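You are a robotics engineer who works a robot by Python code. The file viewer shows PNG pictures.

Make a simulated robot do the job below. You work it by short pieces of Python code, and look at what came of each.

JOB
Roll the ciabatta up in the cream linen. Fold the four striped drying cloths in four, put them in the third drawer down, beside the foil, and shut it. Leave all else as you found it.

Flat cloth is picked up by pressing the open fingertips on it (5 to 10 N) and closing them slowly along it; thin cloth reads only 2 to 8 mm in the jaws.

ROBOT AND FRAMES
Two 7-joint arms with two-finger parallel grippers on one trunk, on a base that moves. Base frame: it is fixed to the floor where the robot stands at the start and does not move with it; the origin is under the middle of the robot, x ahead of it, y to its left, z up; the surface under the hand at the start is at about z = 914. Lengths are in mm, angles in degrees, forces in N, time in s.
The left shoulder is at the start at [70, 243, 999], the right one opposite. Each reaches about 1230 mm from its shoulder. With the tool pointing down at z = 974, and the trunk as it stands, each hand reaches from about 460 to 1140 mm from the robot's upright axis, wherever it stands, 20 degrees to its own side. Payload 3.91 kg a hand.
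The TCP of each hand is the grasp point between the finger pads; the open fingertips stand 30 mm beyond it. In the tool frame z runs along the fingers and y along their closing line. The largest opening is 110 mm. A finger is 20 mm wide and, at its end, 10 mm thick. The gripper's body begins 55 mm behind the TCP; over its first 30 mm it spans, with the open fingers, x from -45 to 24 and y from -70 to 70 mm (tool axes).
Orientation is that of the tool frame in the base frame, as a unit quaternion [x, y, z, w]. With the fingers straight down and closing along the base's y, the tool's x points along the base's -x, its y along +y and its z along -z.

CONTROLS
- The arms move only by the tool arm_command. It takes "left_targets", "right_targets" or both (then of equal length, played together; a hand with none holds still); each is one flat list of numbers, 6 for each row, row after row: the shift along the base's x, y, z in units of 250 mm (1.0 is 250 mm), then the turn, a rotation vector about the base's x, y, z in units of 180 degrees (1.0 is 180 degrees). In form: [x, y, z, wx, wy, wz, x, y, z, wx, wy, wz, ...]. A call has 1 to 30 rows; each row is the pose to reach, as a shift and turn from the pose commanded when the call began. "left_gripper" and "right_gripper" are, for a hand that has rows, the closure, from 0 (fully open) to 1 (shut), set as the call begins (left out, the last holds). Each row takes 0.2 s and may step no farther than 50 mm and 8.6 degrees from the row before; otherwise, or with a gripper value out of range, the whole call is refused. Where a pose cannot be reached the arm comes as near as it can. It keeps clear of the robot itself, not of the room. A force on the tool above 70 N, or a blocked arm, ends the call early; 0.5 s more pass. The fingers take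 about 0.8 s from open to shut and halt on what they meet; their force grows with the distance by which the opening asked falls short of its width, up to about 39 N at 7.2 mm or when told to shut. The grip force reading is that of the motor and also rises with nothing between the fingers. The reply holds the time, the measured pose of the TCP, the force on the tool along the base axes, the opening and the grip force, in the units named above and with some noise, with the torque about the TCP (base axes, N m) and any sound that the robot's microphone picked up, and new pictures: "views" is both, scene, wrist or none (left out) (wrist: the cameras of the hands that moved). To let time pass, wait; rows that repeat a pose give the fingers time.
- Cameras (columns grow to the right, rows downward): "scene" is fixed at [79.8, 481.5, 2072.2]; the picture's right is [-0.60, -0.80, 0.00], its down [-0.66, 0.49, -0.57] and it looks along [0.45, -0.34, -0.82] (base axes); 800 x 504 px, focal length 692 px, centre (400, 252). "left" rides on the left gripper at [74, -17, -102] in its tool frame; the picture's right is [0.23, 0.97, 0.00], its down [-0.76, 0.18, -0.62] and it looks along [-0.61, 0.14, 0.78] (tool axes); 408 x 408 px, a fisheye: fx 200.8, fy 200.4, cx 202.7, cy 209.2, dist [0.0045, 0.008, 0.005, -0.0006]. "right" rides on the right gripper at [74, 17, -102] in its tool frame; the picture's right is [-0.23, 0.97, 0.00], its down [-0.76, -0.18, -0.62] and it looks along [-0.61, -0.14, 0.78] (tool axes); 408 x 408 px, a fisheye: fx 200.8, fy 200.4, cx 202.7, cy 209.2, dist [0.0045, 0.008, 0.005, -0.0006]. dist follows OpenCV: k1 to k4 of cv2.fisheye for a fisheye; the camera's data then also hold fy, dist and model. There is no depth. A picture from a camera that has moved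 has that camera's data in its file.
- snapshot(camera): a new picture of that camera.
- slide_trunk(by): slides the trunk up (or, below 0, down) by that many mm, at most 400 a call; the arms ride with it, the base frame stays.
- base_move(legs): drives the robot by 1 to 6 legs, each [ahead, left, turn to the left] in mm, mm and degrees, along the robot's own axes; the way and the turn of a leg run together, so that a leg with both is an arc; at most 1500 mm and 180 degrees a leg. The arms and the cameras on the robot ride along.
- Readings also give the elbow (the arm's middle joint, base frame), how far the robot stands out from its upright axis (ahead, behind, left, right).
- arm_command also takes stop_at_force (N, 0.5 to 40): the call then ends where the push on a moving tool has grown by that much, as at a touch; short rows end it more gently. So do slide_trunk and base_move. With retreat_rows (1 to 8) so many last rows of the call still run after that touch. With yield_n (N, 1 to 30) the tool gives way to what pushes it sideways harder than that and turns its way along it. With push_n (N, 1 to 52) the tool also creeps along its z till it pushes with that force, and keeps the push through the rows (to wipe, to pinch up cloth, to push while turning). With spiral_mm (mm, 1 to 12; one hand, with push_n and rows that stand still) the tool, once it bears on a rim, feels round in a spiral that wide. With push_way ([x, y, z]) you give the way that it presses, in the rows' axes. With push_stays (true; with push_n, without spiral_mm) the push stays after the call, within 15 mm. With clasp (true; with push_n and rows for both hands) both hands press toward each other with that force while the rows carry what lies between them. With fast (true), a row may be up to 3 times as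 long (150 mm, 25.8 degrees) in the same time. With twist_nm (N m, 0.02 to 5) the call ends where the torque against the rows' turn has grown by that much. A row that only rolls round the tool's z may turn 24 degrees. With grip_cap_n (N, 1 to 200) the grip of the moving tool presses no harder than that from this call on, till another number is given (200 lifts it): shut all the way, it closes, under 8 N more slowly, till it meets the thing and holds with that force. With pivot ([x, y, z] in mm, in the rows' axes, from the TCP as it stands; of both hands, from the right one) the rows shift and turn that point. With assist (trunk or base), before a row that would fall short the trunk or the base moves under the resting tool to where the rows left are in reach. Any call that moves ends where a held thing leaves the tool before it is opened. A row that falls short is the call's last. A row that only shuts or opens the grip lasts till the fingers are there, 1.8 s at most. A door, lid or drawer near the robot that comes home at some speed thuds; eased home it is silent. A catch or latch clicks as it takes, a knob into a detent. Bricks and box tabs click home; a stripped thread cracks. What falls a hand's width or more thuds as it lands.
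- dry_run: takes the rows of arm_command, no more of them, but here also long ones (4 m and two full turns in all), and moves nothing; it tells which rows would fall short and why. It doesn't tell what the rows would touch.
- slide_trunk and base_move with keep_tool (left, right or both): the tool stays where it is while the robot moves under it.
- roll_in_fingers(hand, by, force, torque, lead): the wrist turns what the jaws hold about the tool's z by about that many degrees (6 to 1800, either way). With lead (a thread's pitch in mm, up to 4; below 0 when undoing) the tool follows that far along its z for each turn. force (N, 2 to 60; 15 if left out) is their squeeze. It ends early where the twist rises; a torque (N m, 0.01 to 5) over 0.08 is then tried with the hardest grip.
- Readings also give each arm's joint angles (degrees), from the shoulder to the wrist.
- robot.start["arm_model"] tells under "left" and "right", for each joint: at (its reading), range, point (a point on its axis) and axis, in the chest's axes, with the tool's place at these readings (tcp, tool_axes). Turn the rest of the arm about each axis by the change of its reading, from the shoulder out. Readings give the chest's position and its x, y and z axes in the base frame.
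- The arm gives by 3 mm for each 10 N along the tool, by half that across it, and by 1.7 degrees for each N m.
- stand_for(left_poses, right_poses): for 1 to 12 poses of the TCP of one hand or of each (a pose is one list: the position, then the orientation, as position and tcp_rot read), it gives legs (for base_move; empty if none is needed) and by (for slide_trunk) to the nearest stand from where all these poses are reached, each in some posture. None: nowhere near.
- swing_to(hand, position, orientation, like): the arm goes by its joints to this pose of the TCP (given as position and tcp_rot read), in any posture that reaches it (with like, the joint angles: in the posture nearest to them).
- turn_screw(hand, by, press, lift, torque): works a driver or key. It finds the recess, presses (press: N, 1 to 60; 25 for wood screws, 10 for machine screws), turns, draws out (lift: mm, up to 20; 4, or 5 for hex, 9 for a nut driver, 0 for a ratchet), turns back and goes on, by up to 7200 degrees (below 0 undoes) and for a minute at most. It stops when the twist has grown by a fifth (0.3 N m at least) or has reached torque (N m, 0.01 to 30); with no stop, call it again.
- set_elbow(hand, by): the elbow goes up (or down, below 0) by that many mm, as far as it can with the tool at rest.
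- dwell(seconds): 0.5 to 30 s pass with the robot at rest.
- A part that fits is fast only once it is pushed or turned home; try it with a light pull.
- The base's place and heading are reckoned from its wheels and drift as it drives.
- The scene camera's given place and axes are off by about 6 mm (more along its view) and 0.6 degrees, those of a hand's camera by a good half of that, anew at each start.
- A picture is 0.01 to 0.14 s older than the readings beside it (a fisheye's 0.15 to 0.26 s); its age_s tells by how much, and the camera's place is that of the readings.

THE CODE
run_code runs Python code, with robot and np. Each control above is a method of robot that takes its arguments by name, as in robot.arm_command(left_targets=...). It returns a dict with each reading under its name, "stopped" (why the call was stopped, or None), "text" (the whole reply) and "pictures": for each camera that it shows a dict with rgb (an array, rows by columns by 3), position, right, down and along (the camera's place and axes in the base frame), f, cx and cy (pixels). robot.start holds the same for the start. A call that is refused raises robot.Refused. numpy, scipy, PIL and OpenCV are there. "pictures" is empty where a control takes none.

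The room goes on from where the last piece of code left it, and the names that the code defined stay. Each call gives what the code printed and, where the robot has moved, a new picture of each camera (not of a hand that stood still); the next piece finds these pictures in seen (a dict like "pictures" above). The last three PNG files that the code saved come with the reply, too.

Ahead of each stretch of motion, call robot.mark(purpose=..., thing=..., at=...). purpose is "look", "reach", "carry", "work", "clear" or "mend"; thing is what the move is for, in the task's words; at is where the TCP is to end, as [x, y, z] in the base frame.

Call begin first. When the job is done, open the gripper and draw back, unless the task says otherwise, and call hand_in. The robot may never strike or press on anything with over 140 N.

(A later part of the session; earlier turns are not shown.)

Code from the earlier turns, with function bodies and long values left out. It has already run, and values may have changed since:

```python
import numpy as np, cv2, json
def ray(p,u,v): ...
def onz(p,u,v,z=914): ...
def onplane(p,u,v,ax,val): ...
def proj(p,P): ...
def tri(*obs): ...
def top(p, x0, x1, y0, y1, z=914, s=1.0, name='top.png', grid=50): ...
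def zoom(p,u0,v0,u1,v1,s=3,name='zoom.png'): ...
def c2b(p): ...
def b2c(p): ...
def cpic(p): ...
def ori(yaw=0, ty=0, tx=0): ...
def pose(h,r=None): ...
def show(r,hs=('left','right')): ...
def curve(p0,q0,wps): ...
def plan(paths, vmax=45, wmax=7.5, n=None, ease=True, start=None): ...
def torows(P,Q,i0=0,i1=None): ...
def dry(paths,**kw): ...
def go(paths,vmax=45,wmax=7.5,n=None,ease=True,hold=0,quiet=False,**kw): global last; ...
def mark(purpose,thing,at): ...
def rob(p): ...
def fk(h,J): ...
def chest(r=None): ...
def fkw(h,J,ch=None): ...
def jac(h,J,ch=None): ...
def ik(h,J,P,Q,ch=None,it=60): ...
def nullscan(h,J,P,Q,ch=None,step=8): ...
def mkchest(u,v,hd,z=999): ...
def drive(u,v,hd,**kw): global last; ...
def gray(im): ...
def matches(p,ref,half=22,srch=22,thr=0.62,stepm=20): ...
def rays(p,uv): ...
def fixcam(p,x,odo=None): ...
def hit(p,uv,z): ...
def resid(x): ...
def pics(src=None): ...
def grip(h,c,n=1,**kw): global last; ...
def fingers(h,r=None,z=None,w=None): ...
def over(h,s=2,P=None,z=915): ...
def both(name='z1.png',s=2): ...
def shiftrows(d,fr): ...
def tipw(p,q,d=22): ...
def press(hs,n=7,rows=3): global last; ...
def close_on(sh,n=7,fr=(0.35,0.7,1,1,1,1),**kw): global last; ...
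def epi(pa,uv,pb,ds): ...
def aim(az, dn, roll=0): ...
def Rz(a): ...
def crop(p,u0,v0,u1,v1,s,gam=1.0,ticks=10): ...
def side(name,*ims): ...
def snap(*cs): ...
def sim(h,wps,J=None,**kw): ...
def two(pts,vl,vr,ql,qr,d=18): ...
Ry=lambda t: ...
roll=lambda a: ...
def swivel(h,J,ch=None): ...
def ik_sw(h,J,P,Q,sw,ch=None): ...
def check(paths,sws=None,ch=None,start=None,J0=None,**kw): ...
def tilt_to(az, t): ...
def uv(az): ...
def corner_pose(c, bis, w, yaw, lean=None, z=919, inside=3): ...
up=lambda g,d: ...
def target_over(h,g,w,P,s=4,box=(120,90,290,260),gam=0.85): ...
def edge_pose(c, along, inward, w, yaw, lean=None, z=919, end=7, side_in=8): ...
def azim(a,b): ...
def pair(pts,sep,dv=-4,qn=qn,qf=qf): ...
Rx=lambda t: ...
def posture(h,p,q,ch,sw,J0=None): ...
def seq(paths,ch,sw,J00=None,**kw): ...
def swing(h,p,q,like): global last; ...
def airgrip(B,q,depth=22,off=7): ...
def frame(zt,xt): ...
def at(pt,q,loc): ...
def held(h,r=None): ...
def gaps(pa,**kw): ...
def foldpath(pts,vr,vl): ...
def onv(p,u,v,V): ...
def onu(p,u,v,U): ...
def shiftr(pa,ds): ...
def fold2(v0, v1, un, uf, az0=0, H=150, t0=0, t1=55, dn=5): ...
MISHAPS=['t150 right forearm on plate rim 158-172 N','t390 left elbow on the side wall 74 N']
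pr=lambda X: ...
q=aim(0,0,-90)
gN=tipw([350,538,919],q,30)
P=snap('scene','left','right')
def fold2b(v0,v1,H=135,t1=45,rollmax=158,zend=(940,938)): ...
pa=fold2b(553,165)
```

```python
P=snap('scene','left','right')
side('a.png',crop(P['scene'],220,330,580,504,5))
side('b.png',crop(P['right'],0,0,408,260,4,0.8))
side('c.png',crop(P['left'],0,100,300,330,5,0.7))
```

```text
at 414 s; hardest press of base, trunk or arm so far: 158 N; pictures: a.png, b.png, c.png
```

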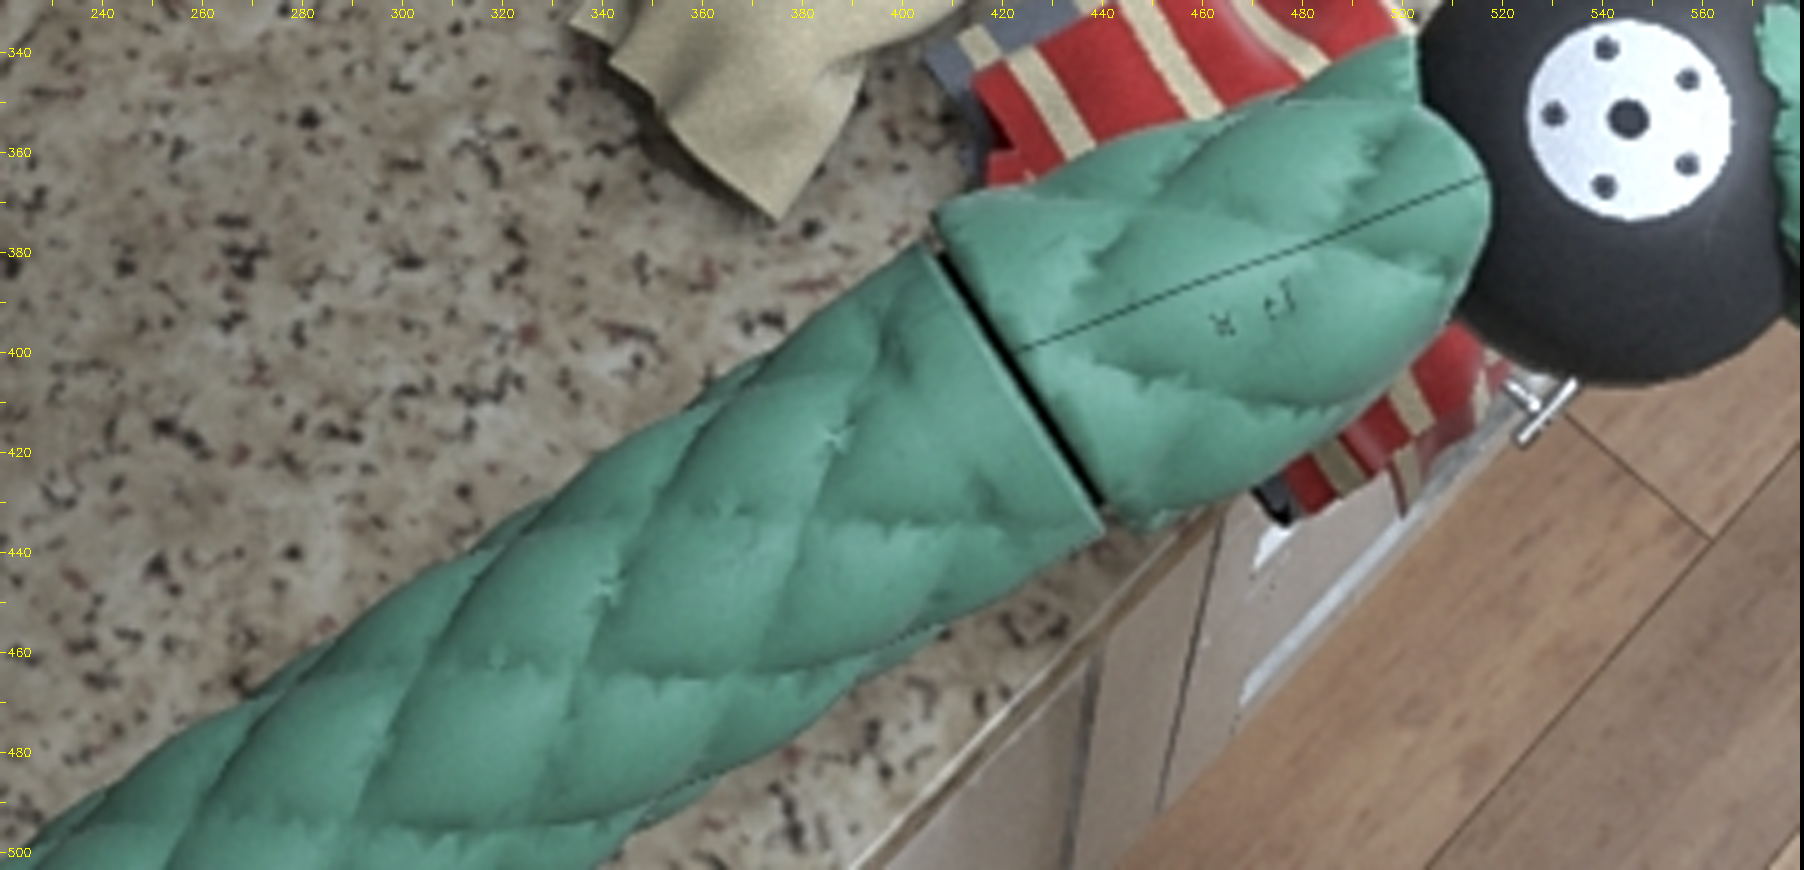

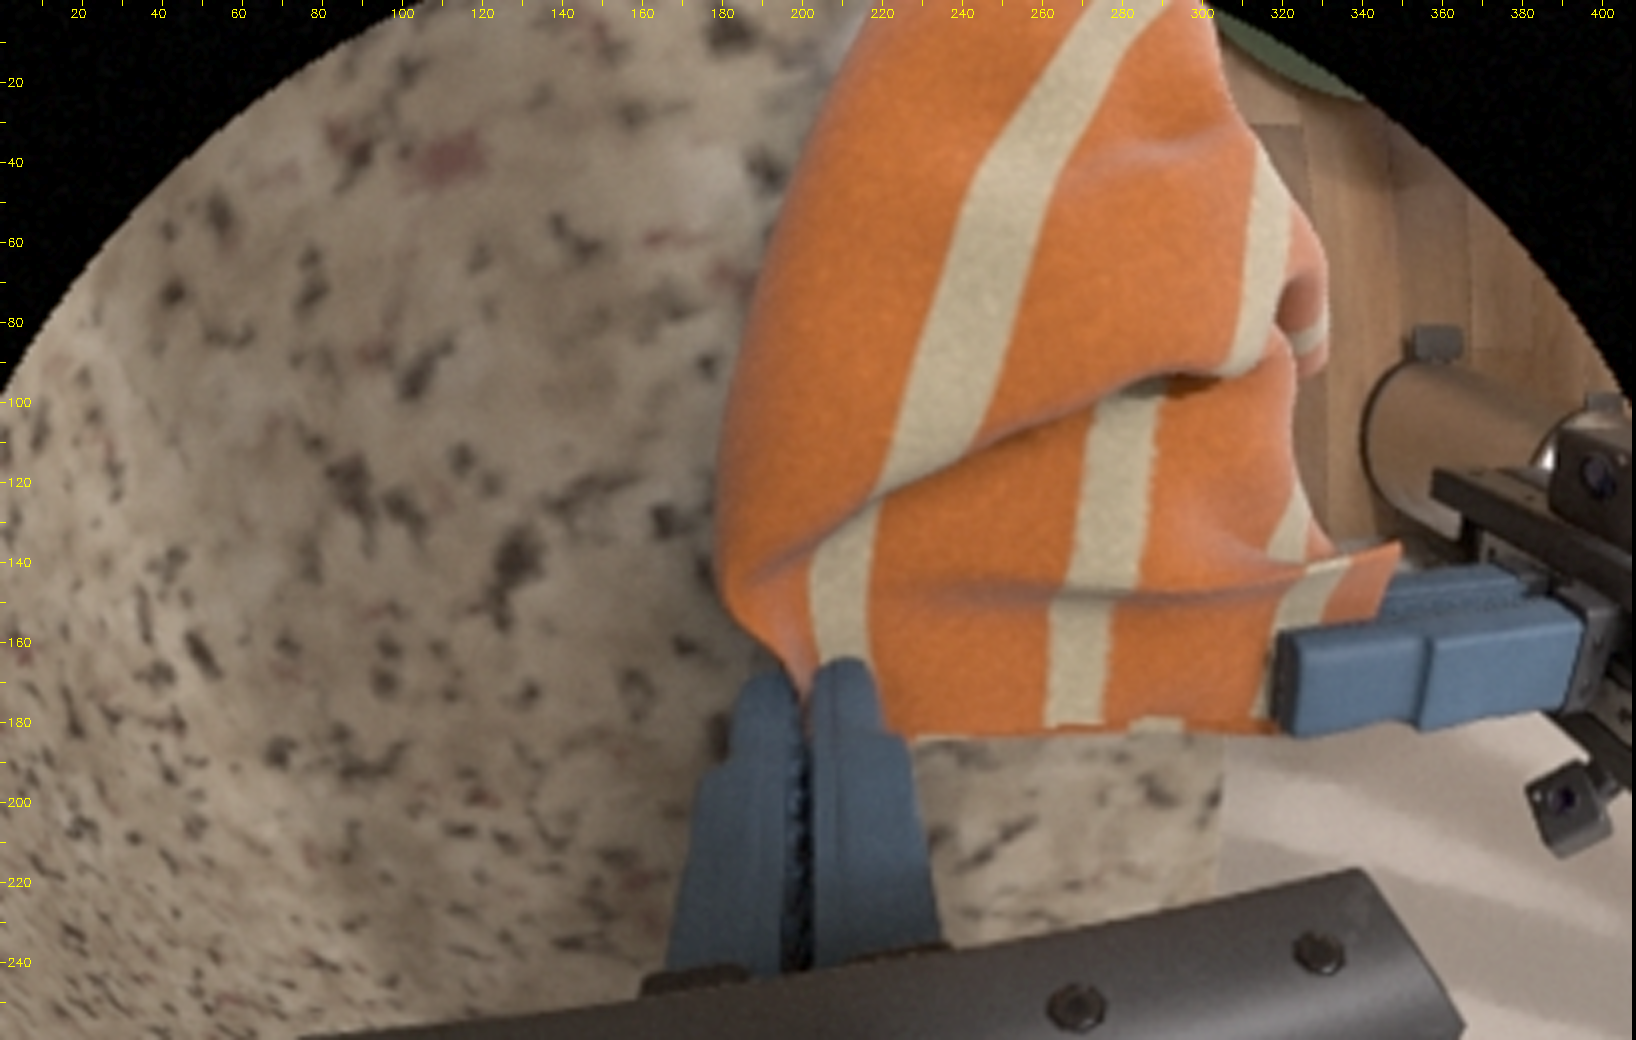

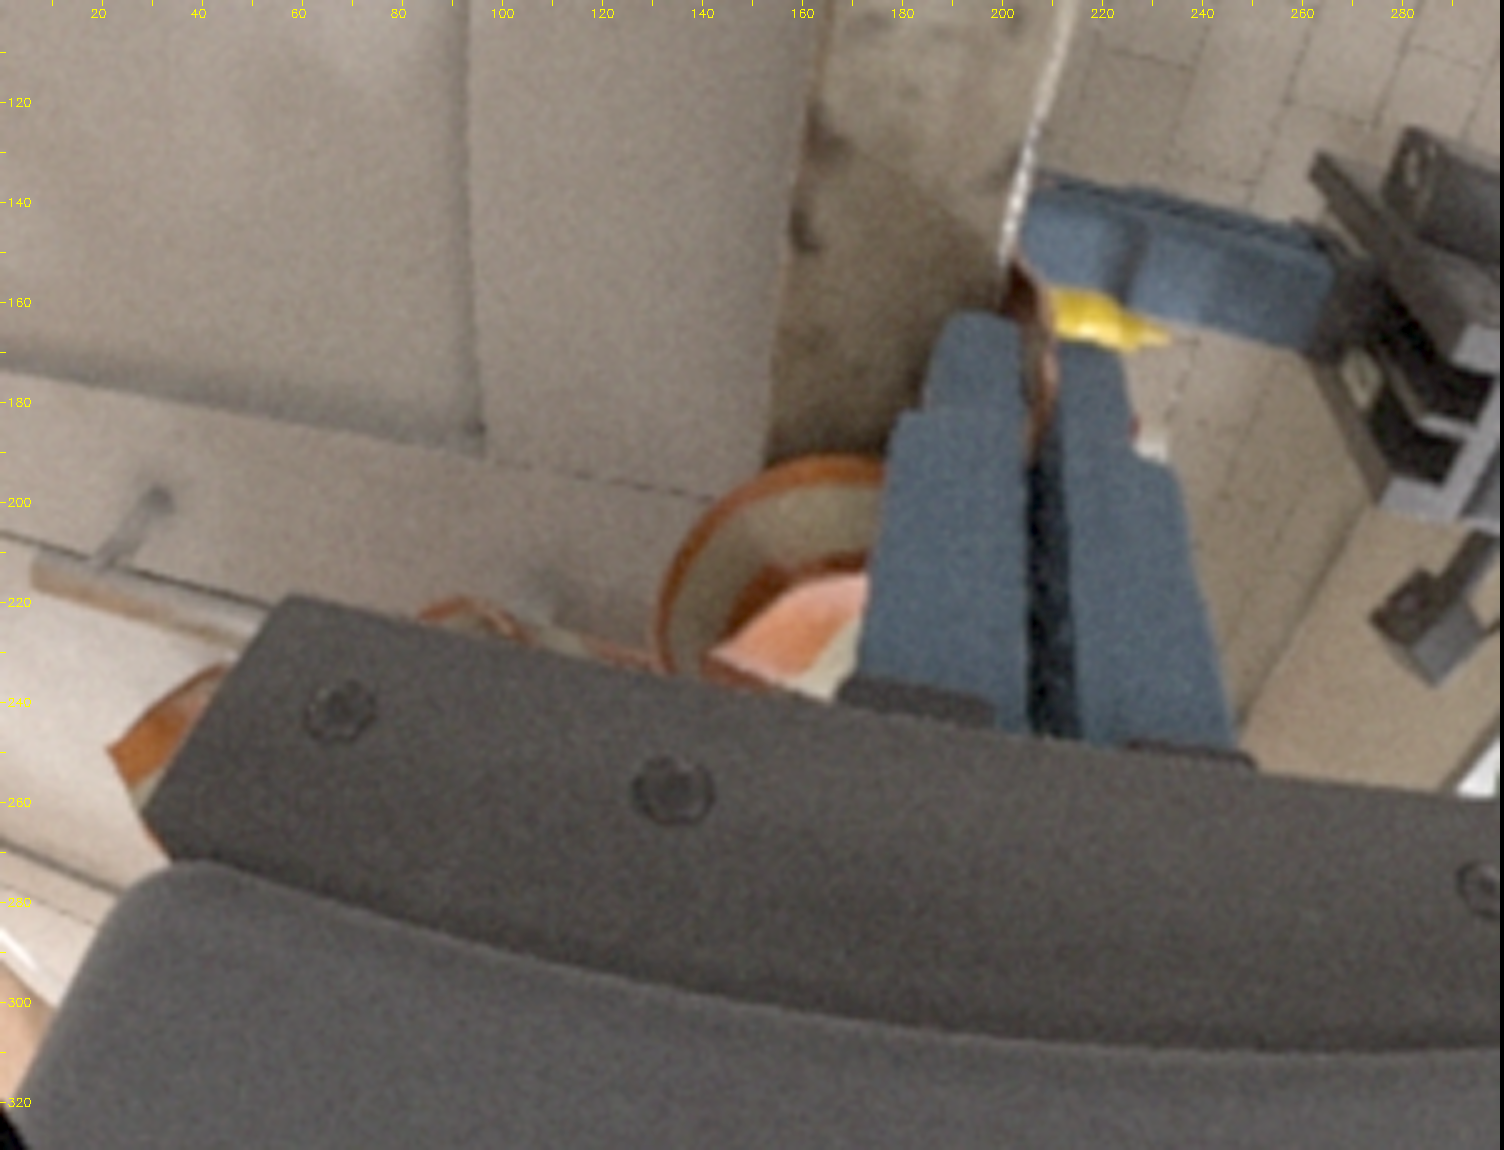

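```python
MISHAPS.append('t411 free end of the doubled orange cloth slid over the counter edge while held; re-laid')
last=robot.dwell(seconds=0.5); show(last)
pn,qn0=pose('left'); pf,qf0=pose('right'); tn=pn+qn0.apply([0,0,30]); tf=pf+qf0.apply([0,0,30]); print(tn,tf)
def ends(pts,du):
    # pts: v, z, roll of near hand, lean of far hand
    return {'left':[tipw([tn[0]+du,v,z],Rx(r)*qn0,30) for v,z,r,t in pts],
            'right':[tipw([tf[0]+du,v+tf[1]-tn[1],z],Rx(t)*qf0,30) for v,z,r,t in pts]}
pa=ends([(520,1020,40,5),(440,1200,75,15),(330,1310,88,20),(215,1345,90,20)],14)
if check(pa):
    mark('mend','orange striped cloth',pa['left'][-1][0])
    go(pa,vmax=32)
    last=robot.dwell(seconds=1.5)
P=snap('scene','left','right')
side('a.png',crop(P['scene'],300,280,560,504,4),crop(P['right'],100,0,408,230,2,0.8))
```

```text
left [318.7 540.3 919. ] z [ 1. -0.  0.] y [-0. -0.  1.] F [ 2.  -1.6  1.5] w 3.1 g 39.1 elb [-310.  732. 1086.] J [ 56.  56. -86. 107. -54. -33.  32.]
right [438.7 534.  947.1] z [-0. -0. -1.] y [-1. -0.  0.] F [ 0.6 -0.2  4.7] w 2.4 g 38.8 elb [ 283.   59. 1252.] J [  90.   -2. -106.   51.  100.  -77.  -14.]
t 414.6 stopped None base [-350.  -25.] 24.3 chest z 1264.5
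   hardest press of base, trunk or arm so far: 158 N | stops so far: 3
[348.74086791 540.29486933 919.09619817] [438.58568945 533.88862693 917.10023977]
left sw 1 end [ 97.  33. -87. 127.  10. -69. -93.] J6 [-69. -33.] J7 [-93.  33.] elb vmax 758 zmin 1079 []
right sw 15 end [ 123.   39. -107.   92.  121.  -75.  -16.] J6 [-77. -74.] J7 [-16. -11.] elb vmax 72 zmin 1244 []
left [ 332.8  213.6 1345.7] z [ 1. -0.  0.] y [-0. -1. -0.] F [ 2.  -1.7  1.2] w 3.1 g 38.9 elb [-101.  632. 1487.] J [ 119.   32. -109.  128.   10.  -67.  -72.]
right [ 452.3  197.  1371.5] z [-0.    0.34 -0.94] y [-1.  0.  0.] F [ 0.1 -0.2 -0.1] w 2.4 g 38.9 elb [ 315. -342. 1433.] J [113.  40. -90.  93. 112. -83. -10.]
t 420.1 stopped None base [-350.  -25.] 24.3 chest z 1265.0
   left joints allow a turn about the tool's z of: [150.0, -290.0] | right joints allow a turn about the tool's z of: [210.0, -160.0] | hardest press of base, trunk or arm so far: 158 N | stops so far: 3
at 423 s; hardest press of base, trunk or arm so far: 158 N; pictures: scene, right, left, a.png
```

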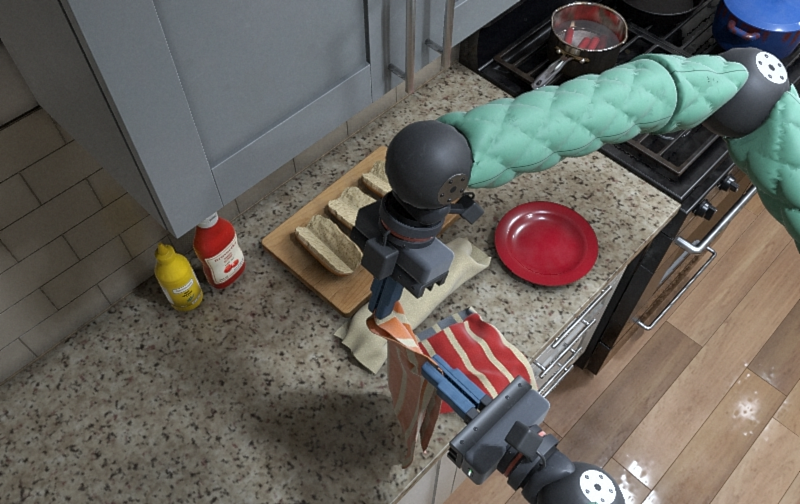

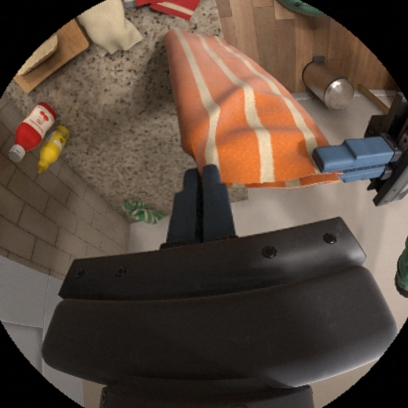

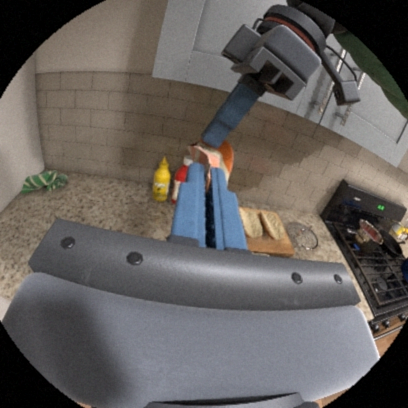

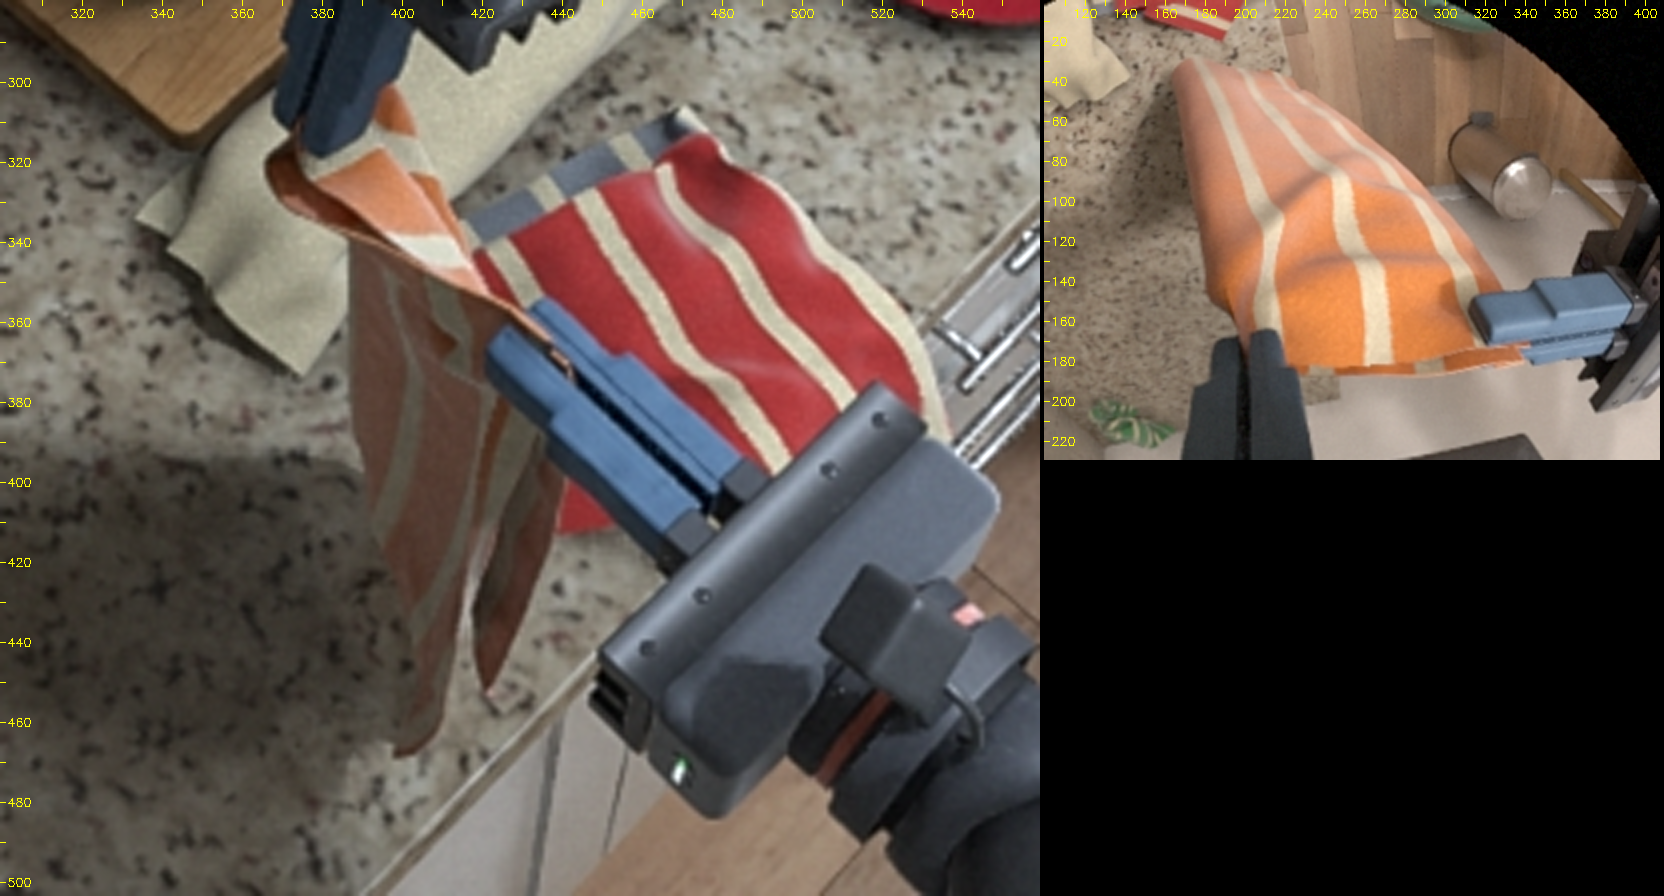

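```python
pa=ends([(400,1350,90,14),(520,1345,92,10)],14)
pb=ends([(505,1305,100,12),(420,1220,112,20),(300,1105,128,32),(180,1000,140,42)],14)
if check({h:pa[h]+pb[h] for h in pa}):
    mark('work','orange striped cloth',pb['left'][-1][0])
    go(pa,vmax=28,hold=3,quiet=True)
    go(pb,vmax=25)
P=snap('scene','left','right')
side('a.png',crop(P['scene'],240,330,520,504,4),crop(P['right'],100,0,408,230,2,0.8))
```

```text
left sw 23 end [  92.   21. -125.  120.  -22.  -80. -109.] J6 [-80. -32.] J7 [-109.  -61.] elb vmax 727 zmin 1266 []
right sw 2 end [ 83.  54. -92. 106.  97. -43. -19.] J6 [-95. -43.] J7 [-19.  -8.] elb vmax 25 zmin 1222 []
left [332.5 180.4 999.6] z [ 1. -0. -0.] y [-0.01 -0.64 -0.77] F [ 2.6 -1.9  1.4] w 3.1 g 39.0 elb [  28.  578. 1290.] J [  95.   19. -128.  121.  -22.  -82. -107.]
right [ 452.6  153.2 1022.3] z [-0.01  0.67 -0.75] y [-1.   -0.    0.01] F [-0.3  0.1  0.7] w 2.4 g 38.6 elb [ 302. -452. 1238.] J [ 86.  54. -95. 107.  97. -42. -18.]
t 432.6 stopped None base [-350.  -25.] 24.3 chest z 1265.4
   left joints allow a turn about the tool's z of: [90.0, -350.0] | right joints allow a turn about the tool's z of: [230.0, -150.0] | hardest press of base, trunk or arm so far: 158 N | stops so far: 3
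at 433 s; hardest press of base, trunk or arm so far: 158 N; pictures: scene, right, left, a.png
```

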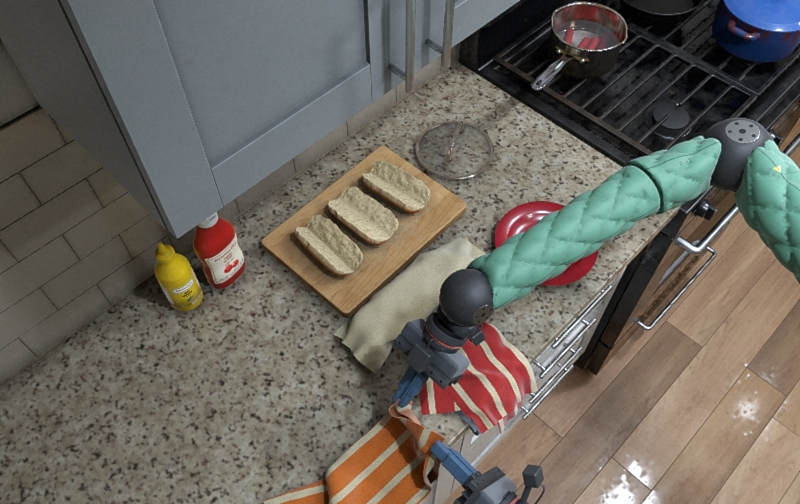

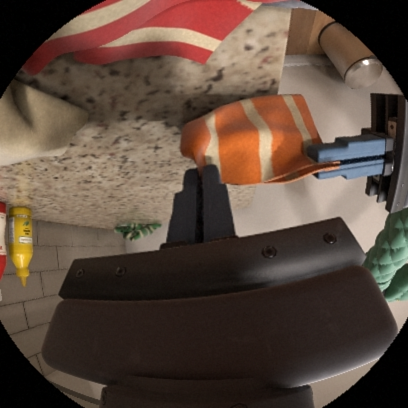

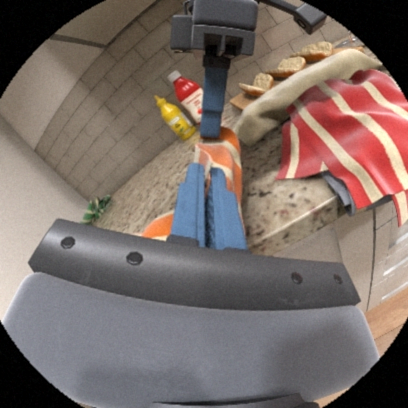

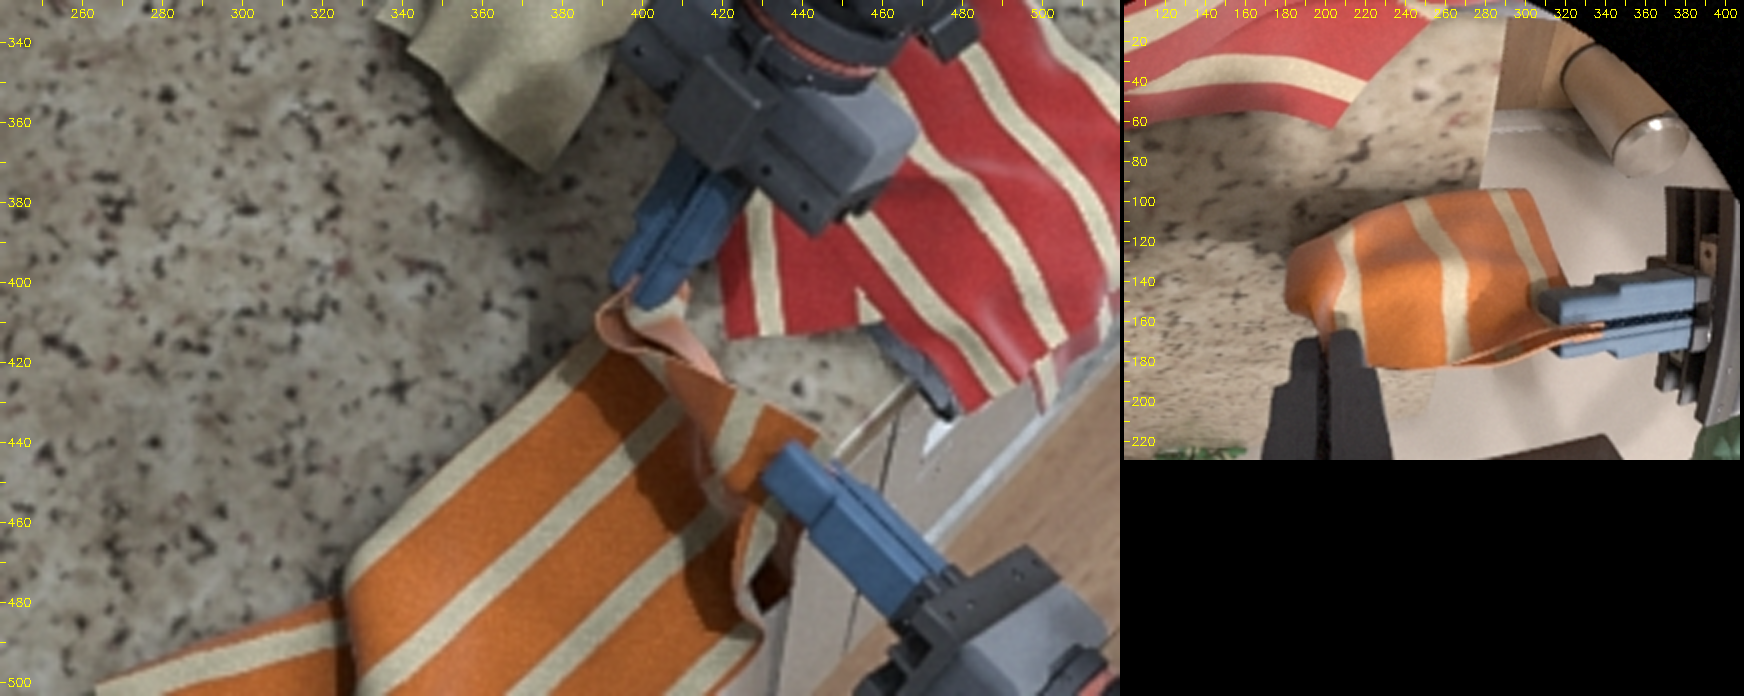

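```python
def ends2(pts):
    # u, v, z of the left tips; yaw of the pair; roll and dip of the left hand; lean of the right hand
    L=[];Rr=[]
    for u,v,z,ps,r,dn,t in pts:
        c=np.array([u,v,z],float)
        L.append(tipw(c,Rz(ps)*Ry(dn)*Rx(r)*qn0,30)); Rr.append(tipw(c+Rz(ps).apply([90,-4,0]),Rz(ps)*Rx(t)*qf0,30))
    return {'left':L,'right':Rr}
HB=np.array([[x,y,z] for x in (-45,-10,24) for y in (-70,-35,0,35,70) for z in (-55,-85,-120)]+[[x,y,z] for x in (55,100) for y in (-45,45) for z in (-80,-130)],float)
def clear_slab(pa,edge=352,**kw):
    for h,(Ps,Qs) in plan(pa,**kw).items():
        m=1e9
        for p,q in zip(Ps,Qs):
            X=p+q.apply(HB); d=np.maximum(edge-X[:,0],X[:,2]-914); m=min(m,d.min())
        print(h,'body clearance to the slab',round(m))
A=[(362,300,1130,0,120,0,32),(362,420,1290,-10,100,0,22),(350,420,1350,-45,90,0,20),(328,380,1345,-90,90,0,20)]
B_=[(330,380,1265,-90,88,0,18),(420,380,1215,-90,78,0,10),(540,380,1130,-90,62,4,0),(680,380,1015,-90,48,12,-10)]
C_=[(620,380,1030,-90,66,12,10),(520,380,1035,-90,98,14,35),(420,380,1005,-90,128,22,58),(345,380,948,-90,150,30,72)]
pa=ends2(A+B_+C_); check(pa); check(pa,sws=(0,20)); clear_slab(pa)
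```

```text
left sw 26 end [  95.   36. -122.   83. -192.  -61.   12.] J6 [-102.  -19.] J7 [-106.  114.] elb vmax 712 zmin 1185 ['J5', 'sing', 'far']
right sw 3 end [  79.   20. -107.  112.    9. -113.  115.] J6 [-113.  -42.] J7 [-19. 115.] elb vmax -33 zmin 1152 ['J6']
left sw 0 end [  75.   41.  -90.   83.  -38.   68. -150.] J6 [-81. 102.] J7 [-150.  -30.] elb vmax 757 zmin 1157 ['sing', 'far']
left sw 20 end [  91.   38. -115.   83.  -18.   62. -163.] J6 [-81. 102.] J7 [-163.  -19.] elb vmax 750 zmin 1182 ['J7', 'sing', 'far']
right sw 0 end [  76.   20. -104.  112.    6. -113.  112.] J6 [-113.  -42.] J7 [-19. 112.] elb vmax -34 zmin 1130 ['J6']
right sw 20 end [  91.   14. -121.  112.   23. -109.  129.] J6 [-109.  -39.] J7 [-19. 129.] elb vmax -28 zmin 1233 []
left body clearance to the slab 5
right body clearance to the slab 73
at 433 s; hardest press of base, trunk or arm so far: 158 N; pictures: none, as the robot has not moved
```

```python
pa=ends2([(362,162,965,0,155,0,48),(362,150,926,0,172,0,55)])
pa['right'][-1]=(pa['right'][-1][0]+[0,0,10],pa['right'][-1][1])
ok=check(pa); clear_slab(pa)
if ok:
    mark('mend','orange striped cloth',pa['left'][-1][0])
    go(pa,vmax=20)
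P=snap('scene','left','right')
side('a.png',crop(P['scene'],240,330,520,504,4),crop(P['right'],100,0,408,230,2,0.8))
```

```text
left sw 26 end [  89.   14. -131.  114.  -25.  -85. -136.] J6 [-85. -81.] J7 [-136. -106.] elb vmax 577 zmin 1232 []
right sw 3 end [ 74.  58. -92. 106. 108. -27. -38.] J6 [-42. -27.] J7 [-38. -19.] elb vmax -448 zmin 1176 []
left body clearance to the slab 74
right body clearance to the slab 4
left [332.4 149.4 926.2] z [ 1. -0.  0.] y [ 0.   -0.13 -0.99] F [ 2.8 -1.8  2.2] w 3.1 g 39.0 elb [  54.  543. 1229.] J [  89.   14. -130.  115.  -26.  -85. -137.]
right [452.  121.2 953. ] z [-0.    0.82 -0.57] y [-1.   -0.01 -0.  ] F [-0.4 -0.   0.9] w 2.4 g 39.5 elb [ 271. -494. 1177.] J [ 74.  59. -91. 107. 107. -28. -37.]
t 434.4 stopped None base [-350.  -25.] 24.3 chest z 1265.0
   left joints allow a turn about the tool's z of: [50.0, -360.0] | right joints allow a turn about the tool's z of: [250.0, -130.0] | hardest press of base, trunk or arm so far: 158 N | stops so far: 3
at 435 s; hardest press of base, trunk or arm so far: 158 N; pictures: scene, right, left, a.png
```

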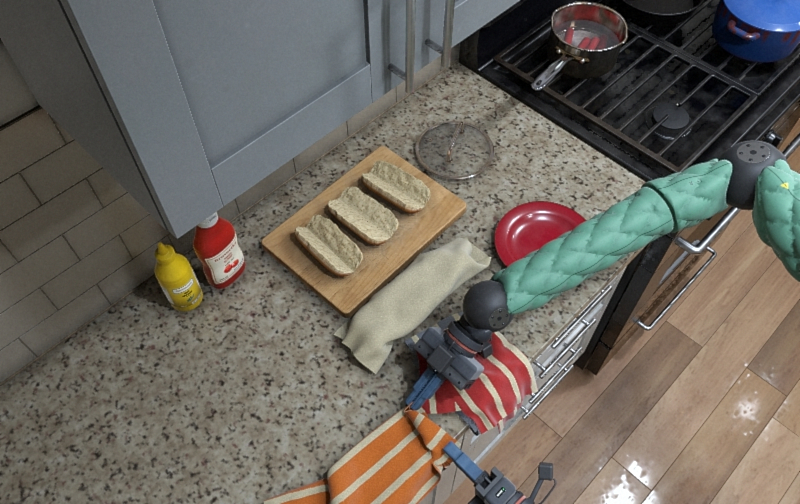

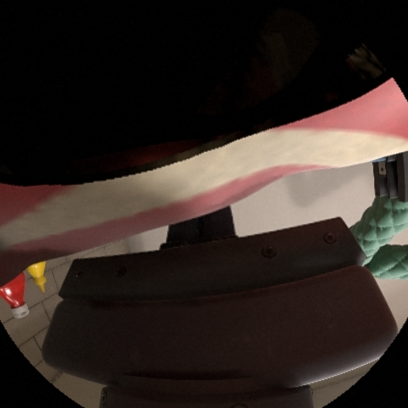

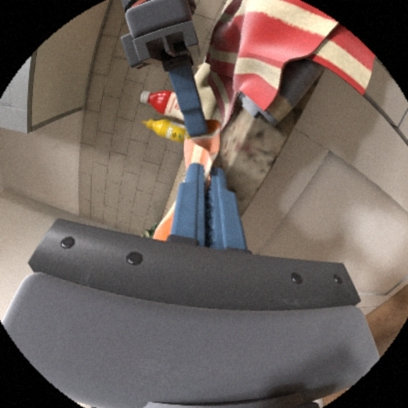

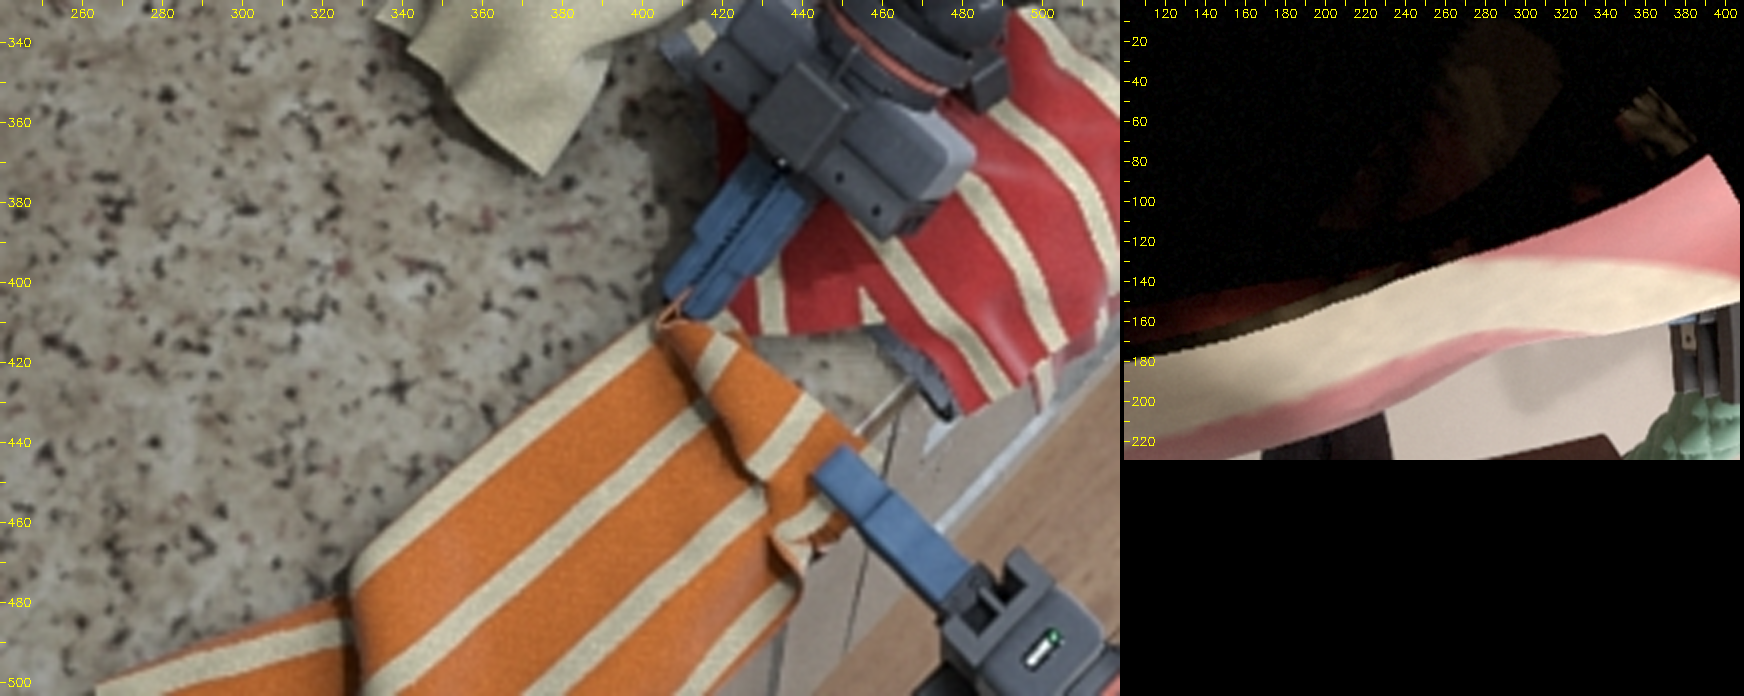

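```python
def clear_slab(pa,edge=352,**kw):
    res=[]
    for h,(Ps,Qs) in plan(pa,**kw).items():
        m=min(np.maximum(edge-X[:,0],X[:,2]-914).min() for X in [p+q.apply(HB) for p,q in zip(Ps,Qs)][1:])
        print(h,'body clearance to the slab',round(m)); res.append(m)
    return min(res)
pa=ends2([(362,158,975,0,150,0,44),(362,180,1025,0,108,0,25)])
if check(pa):
    mark('mend','orange striped cloth',pa['right'][-1][0])
    go(pa,vmax=22,quiet=True)
    grip('right',1-30/110)
    gr=pose('right')
    pb={'right':[up(gr,50),([480,300,1130],ori(90,0,5)),([490,440,1080],ori(90,0,0))]}
    if check(pb): go(pb,vmax=38)
P=snap('scene','left','right')
top(P['right'],310,650,250,620,z=920,s=3,name='b.png',grid=20)
```

```text
left sw 25 end [  96.   20. -126.  121.  -20.  -80.  -76.] J6 [-84. -80.] J7 [-137.  -76.] elb vmax 584 zmin 1227 []
right sw 3 end [ 90.  48. -95. 104.  94. -61. -12.] J6 [-61. -28.] J7 [-38. -12.] elb vmax -400 zmin 1170 []
right [ 452.3  164.5 1051.8] z [-0.    0.42 -0.91] y [-1.   -0.01 -0.  ] F [-0.1  0.1  0. ] w 30.3 g 0.1 elb [ 323. -403. 1286.] J [ 94.  48. -99. 105.  95. -59. -11.]
t 438.4 stopped None base [-350.  -25.] 24.3 chest z 1264.6
   right joints allow a turn about the tool's z of: [180.0, -160.0] | hardest press of base, trunk or arm so far: 158 N | stops so far: 3
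right sw 6 end [ 93.   9. -95.  60.  95. -87. -14.] J6 [-87. -59.] J7 [-14. -10.] elb vmax -34 zmin 1281 []
right [ 490.4  440.1 1080.2] z [ 0.   -0.01 -1.  ] y [-1.  0. -0.] F [0.1 0.1 0.2] w 30.3 g 0.1 elb [ 325.  -40. 1329.] J [  98.    9. -102.   63.  101.  -84.  -13.]
t 442.5 stopped None base [-350.  -25.] 24.3 chest z 1264.9
   right joints allow a turn about the tool's z of: [190.0, -150.0] | hardest press of base, trunk or arm so far: 158 N | stops so far: 3
at 443 s; hardest press of base, trunk or arm so far: 158 N; pictures: scene, right, left, b.png
```

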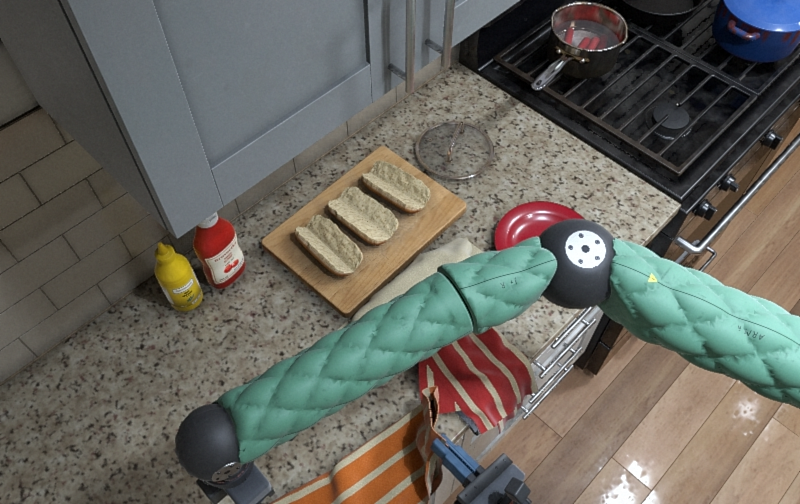

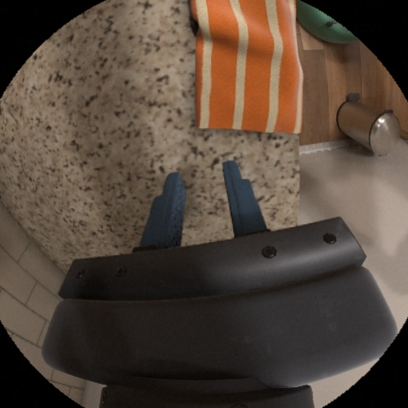

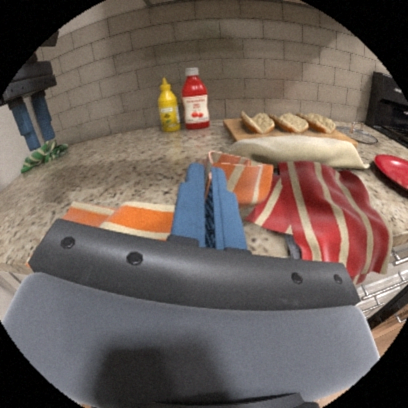

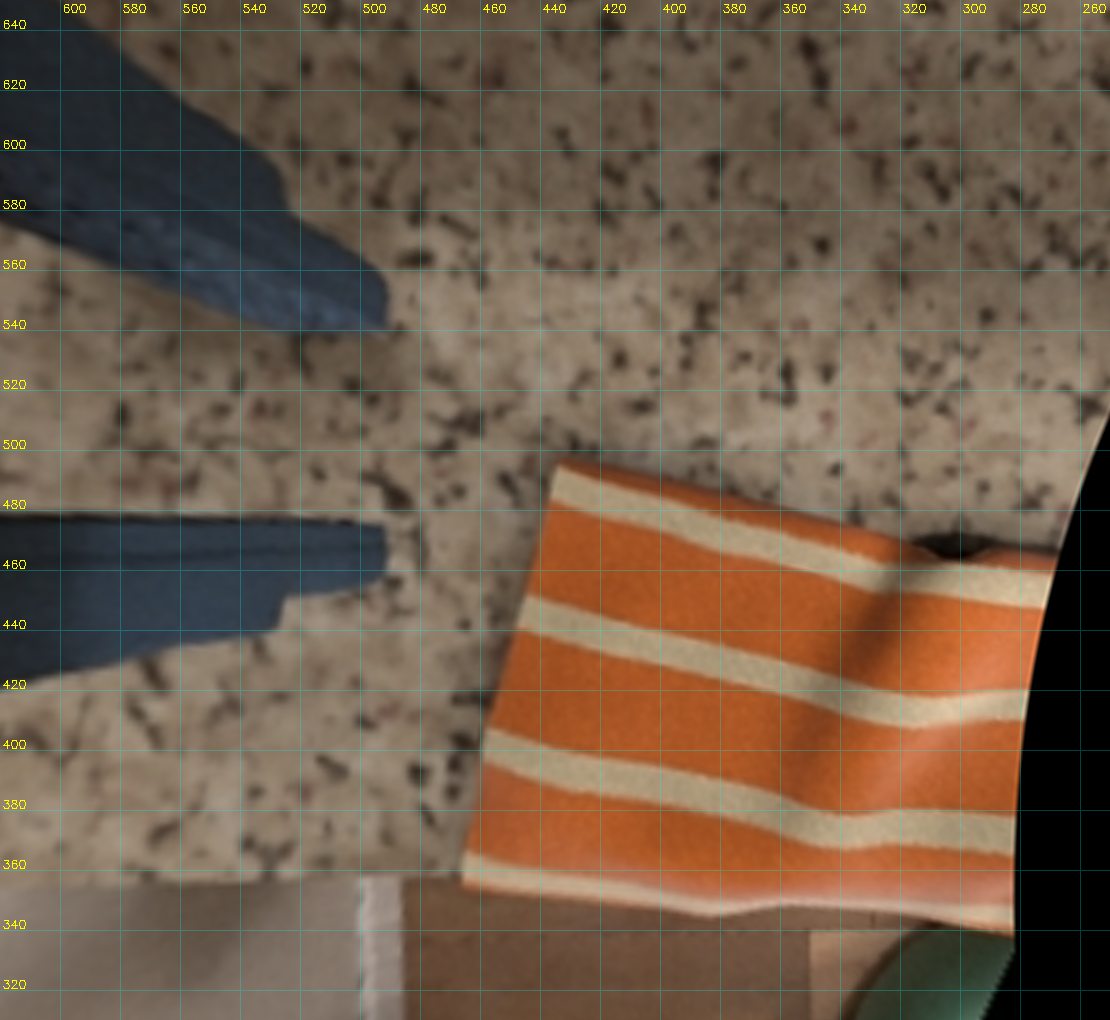

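```python
PE=P
side('a.png',crop(P['scene'],380,360,480,504,7),crop(P['left'],190,130,300,250,8,0.8))
print(pose('left')[0]+pose('left')[1].apply([0,0,30]))
```

```text
[ 360.71857776  182.47071473 1025.32316938]
at 443 s; hardest press of base, trunk or arm so far: 158 N; pictures: a.png
```

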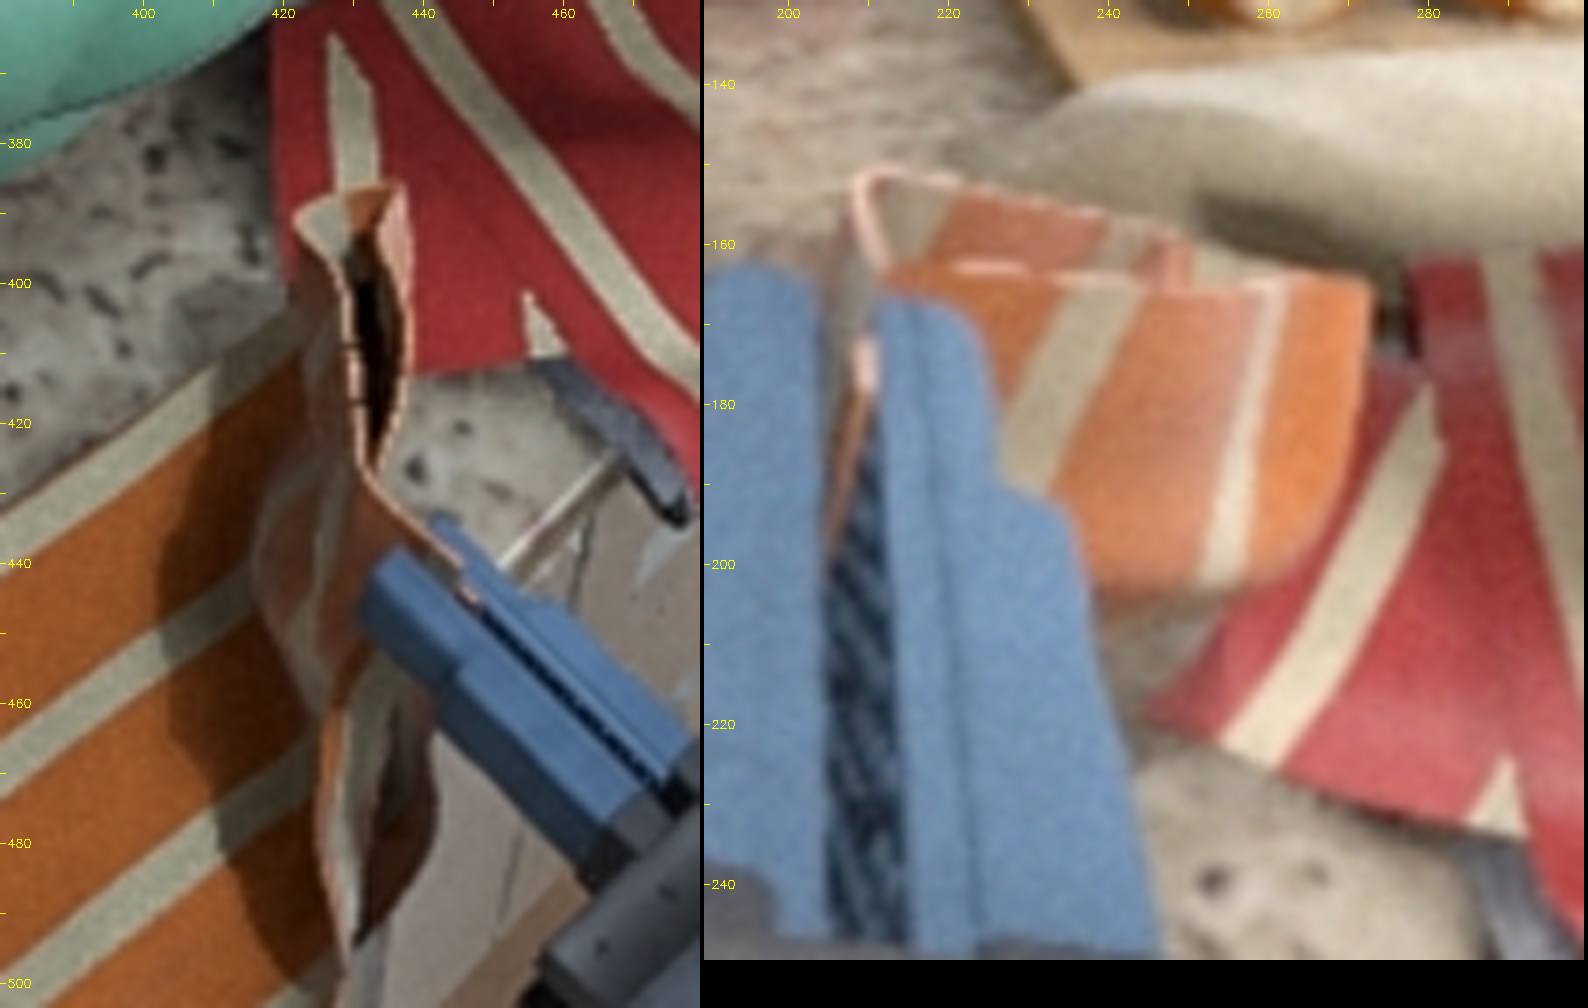

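```python
T1,e=tri((P['scene'],436.5,385.5),(P['left'],272,165.5)); print(T1,e)
T2,e=tri((P['scene'],422,391),(P['left'],250,159)); print(T2,e)
T3,e=tri((P['scene'],432,427),(P['left'],211,152)); print(T3,e)
print(tri((P['scene'],438,401),(P['left'],260,166)))
print(onz(P['scene'],430,390,z=T1[2]).round(),onz(P['scene'],434,410,z=T1[2]+8).round())
print(onz(P['scene'],330,470,z=935).round(),onz(P['scene'],265,501,z=922).round())
```

```text
[435.3 101.7 992.8] [2.1, 2.1]
[443.7 126.9 998.1] [1.4, 1.4]
[ 380.5  171.  1036.3] [1.8, 1.8]
(array([ 411.5,  123.2, 1005.1]), [1.6, 1.6])
[437. 113. 993.] [ 406.  136. 1001.]
[470. 311. 935.] [510. 417. 922.]
at 443 s; hardest press of base, trunk or arm so far: 158 N; pictures: none, as the robot has not moved
```

```python
gF=tipw([428,124,975],ori(140,0,0),30)
pa={'right':[([470,270,1120],ori(115,0,0)),up(gF,55)]}
if check(pa):
    mark('reach','orange striped cloth corner',gF[0])
    go(pa,vmax=40,right_gripper=1-52/110)
P=snap('scene','left','right')
side('a.png',crop(P['right'],120,80,300,250,5,0.8),crop(P['left'],170,80,330,250,5,0.8))
```

```text
right sw 13 end [ 102.   44. -108.  105.   96.  -79.  -57.] J6 [-84. -79.] J7 [-57. -15.] elb vmax -29 zmin 1321 []
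right [ 427.5  123.6 1060.7] z [-0.01 -0.   -1.  ] y [-0.64 -0.77  0.01] F [ 0.3 -0.1  0.1] w 52.4 g 0.0 elb [ 331. -369. 1327.] J [ 100.   44. -104.  106.   95.  -82.  -56.]
t 445.7 stopped None base [-350.  -25.] 24.3 chest z 1263.7
   right joints allow a turn about the tool's z of: [230.0, -110.0] | hardest press of base, trunk or arm so far: 158 N | stops so far: 3
at 446 s; hardest press of base, trunk or arm so far: 158 N; pictures: scene, right, a.png
```

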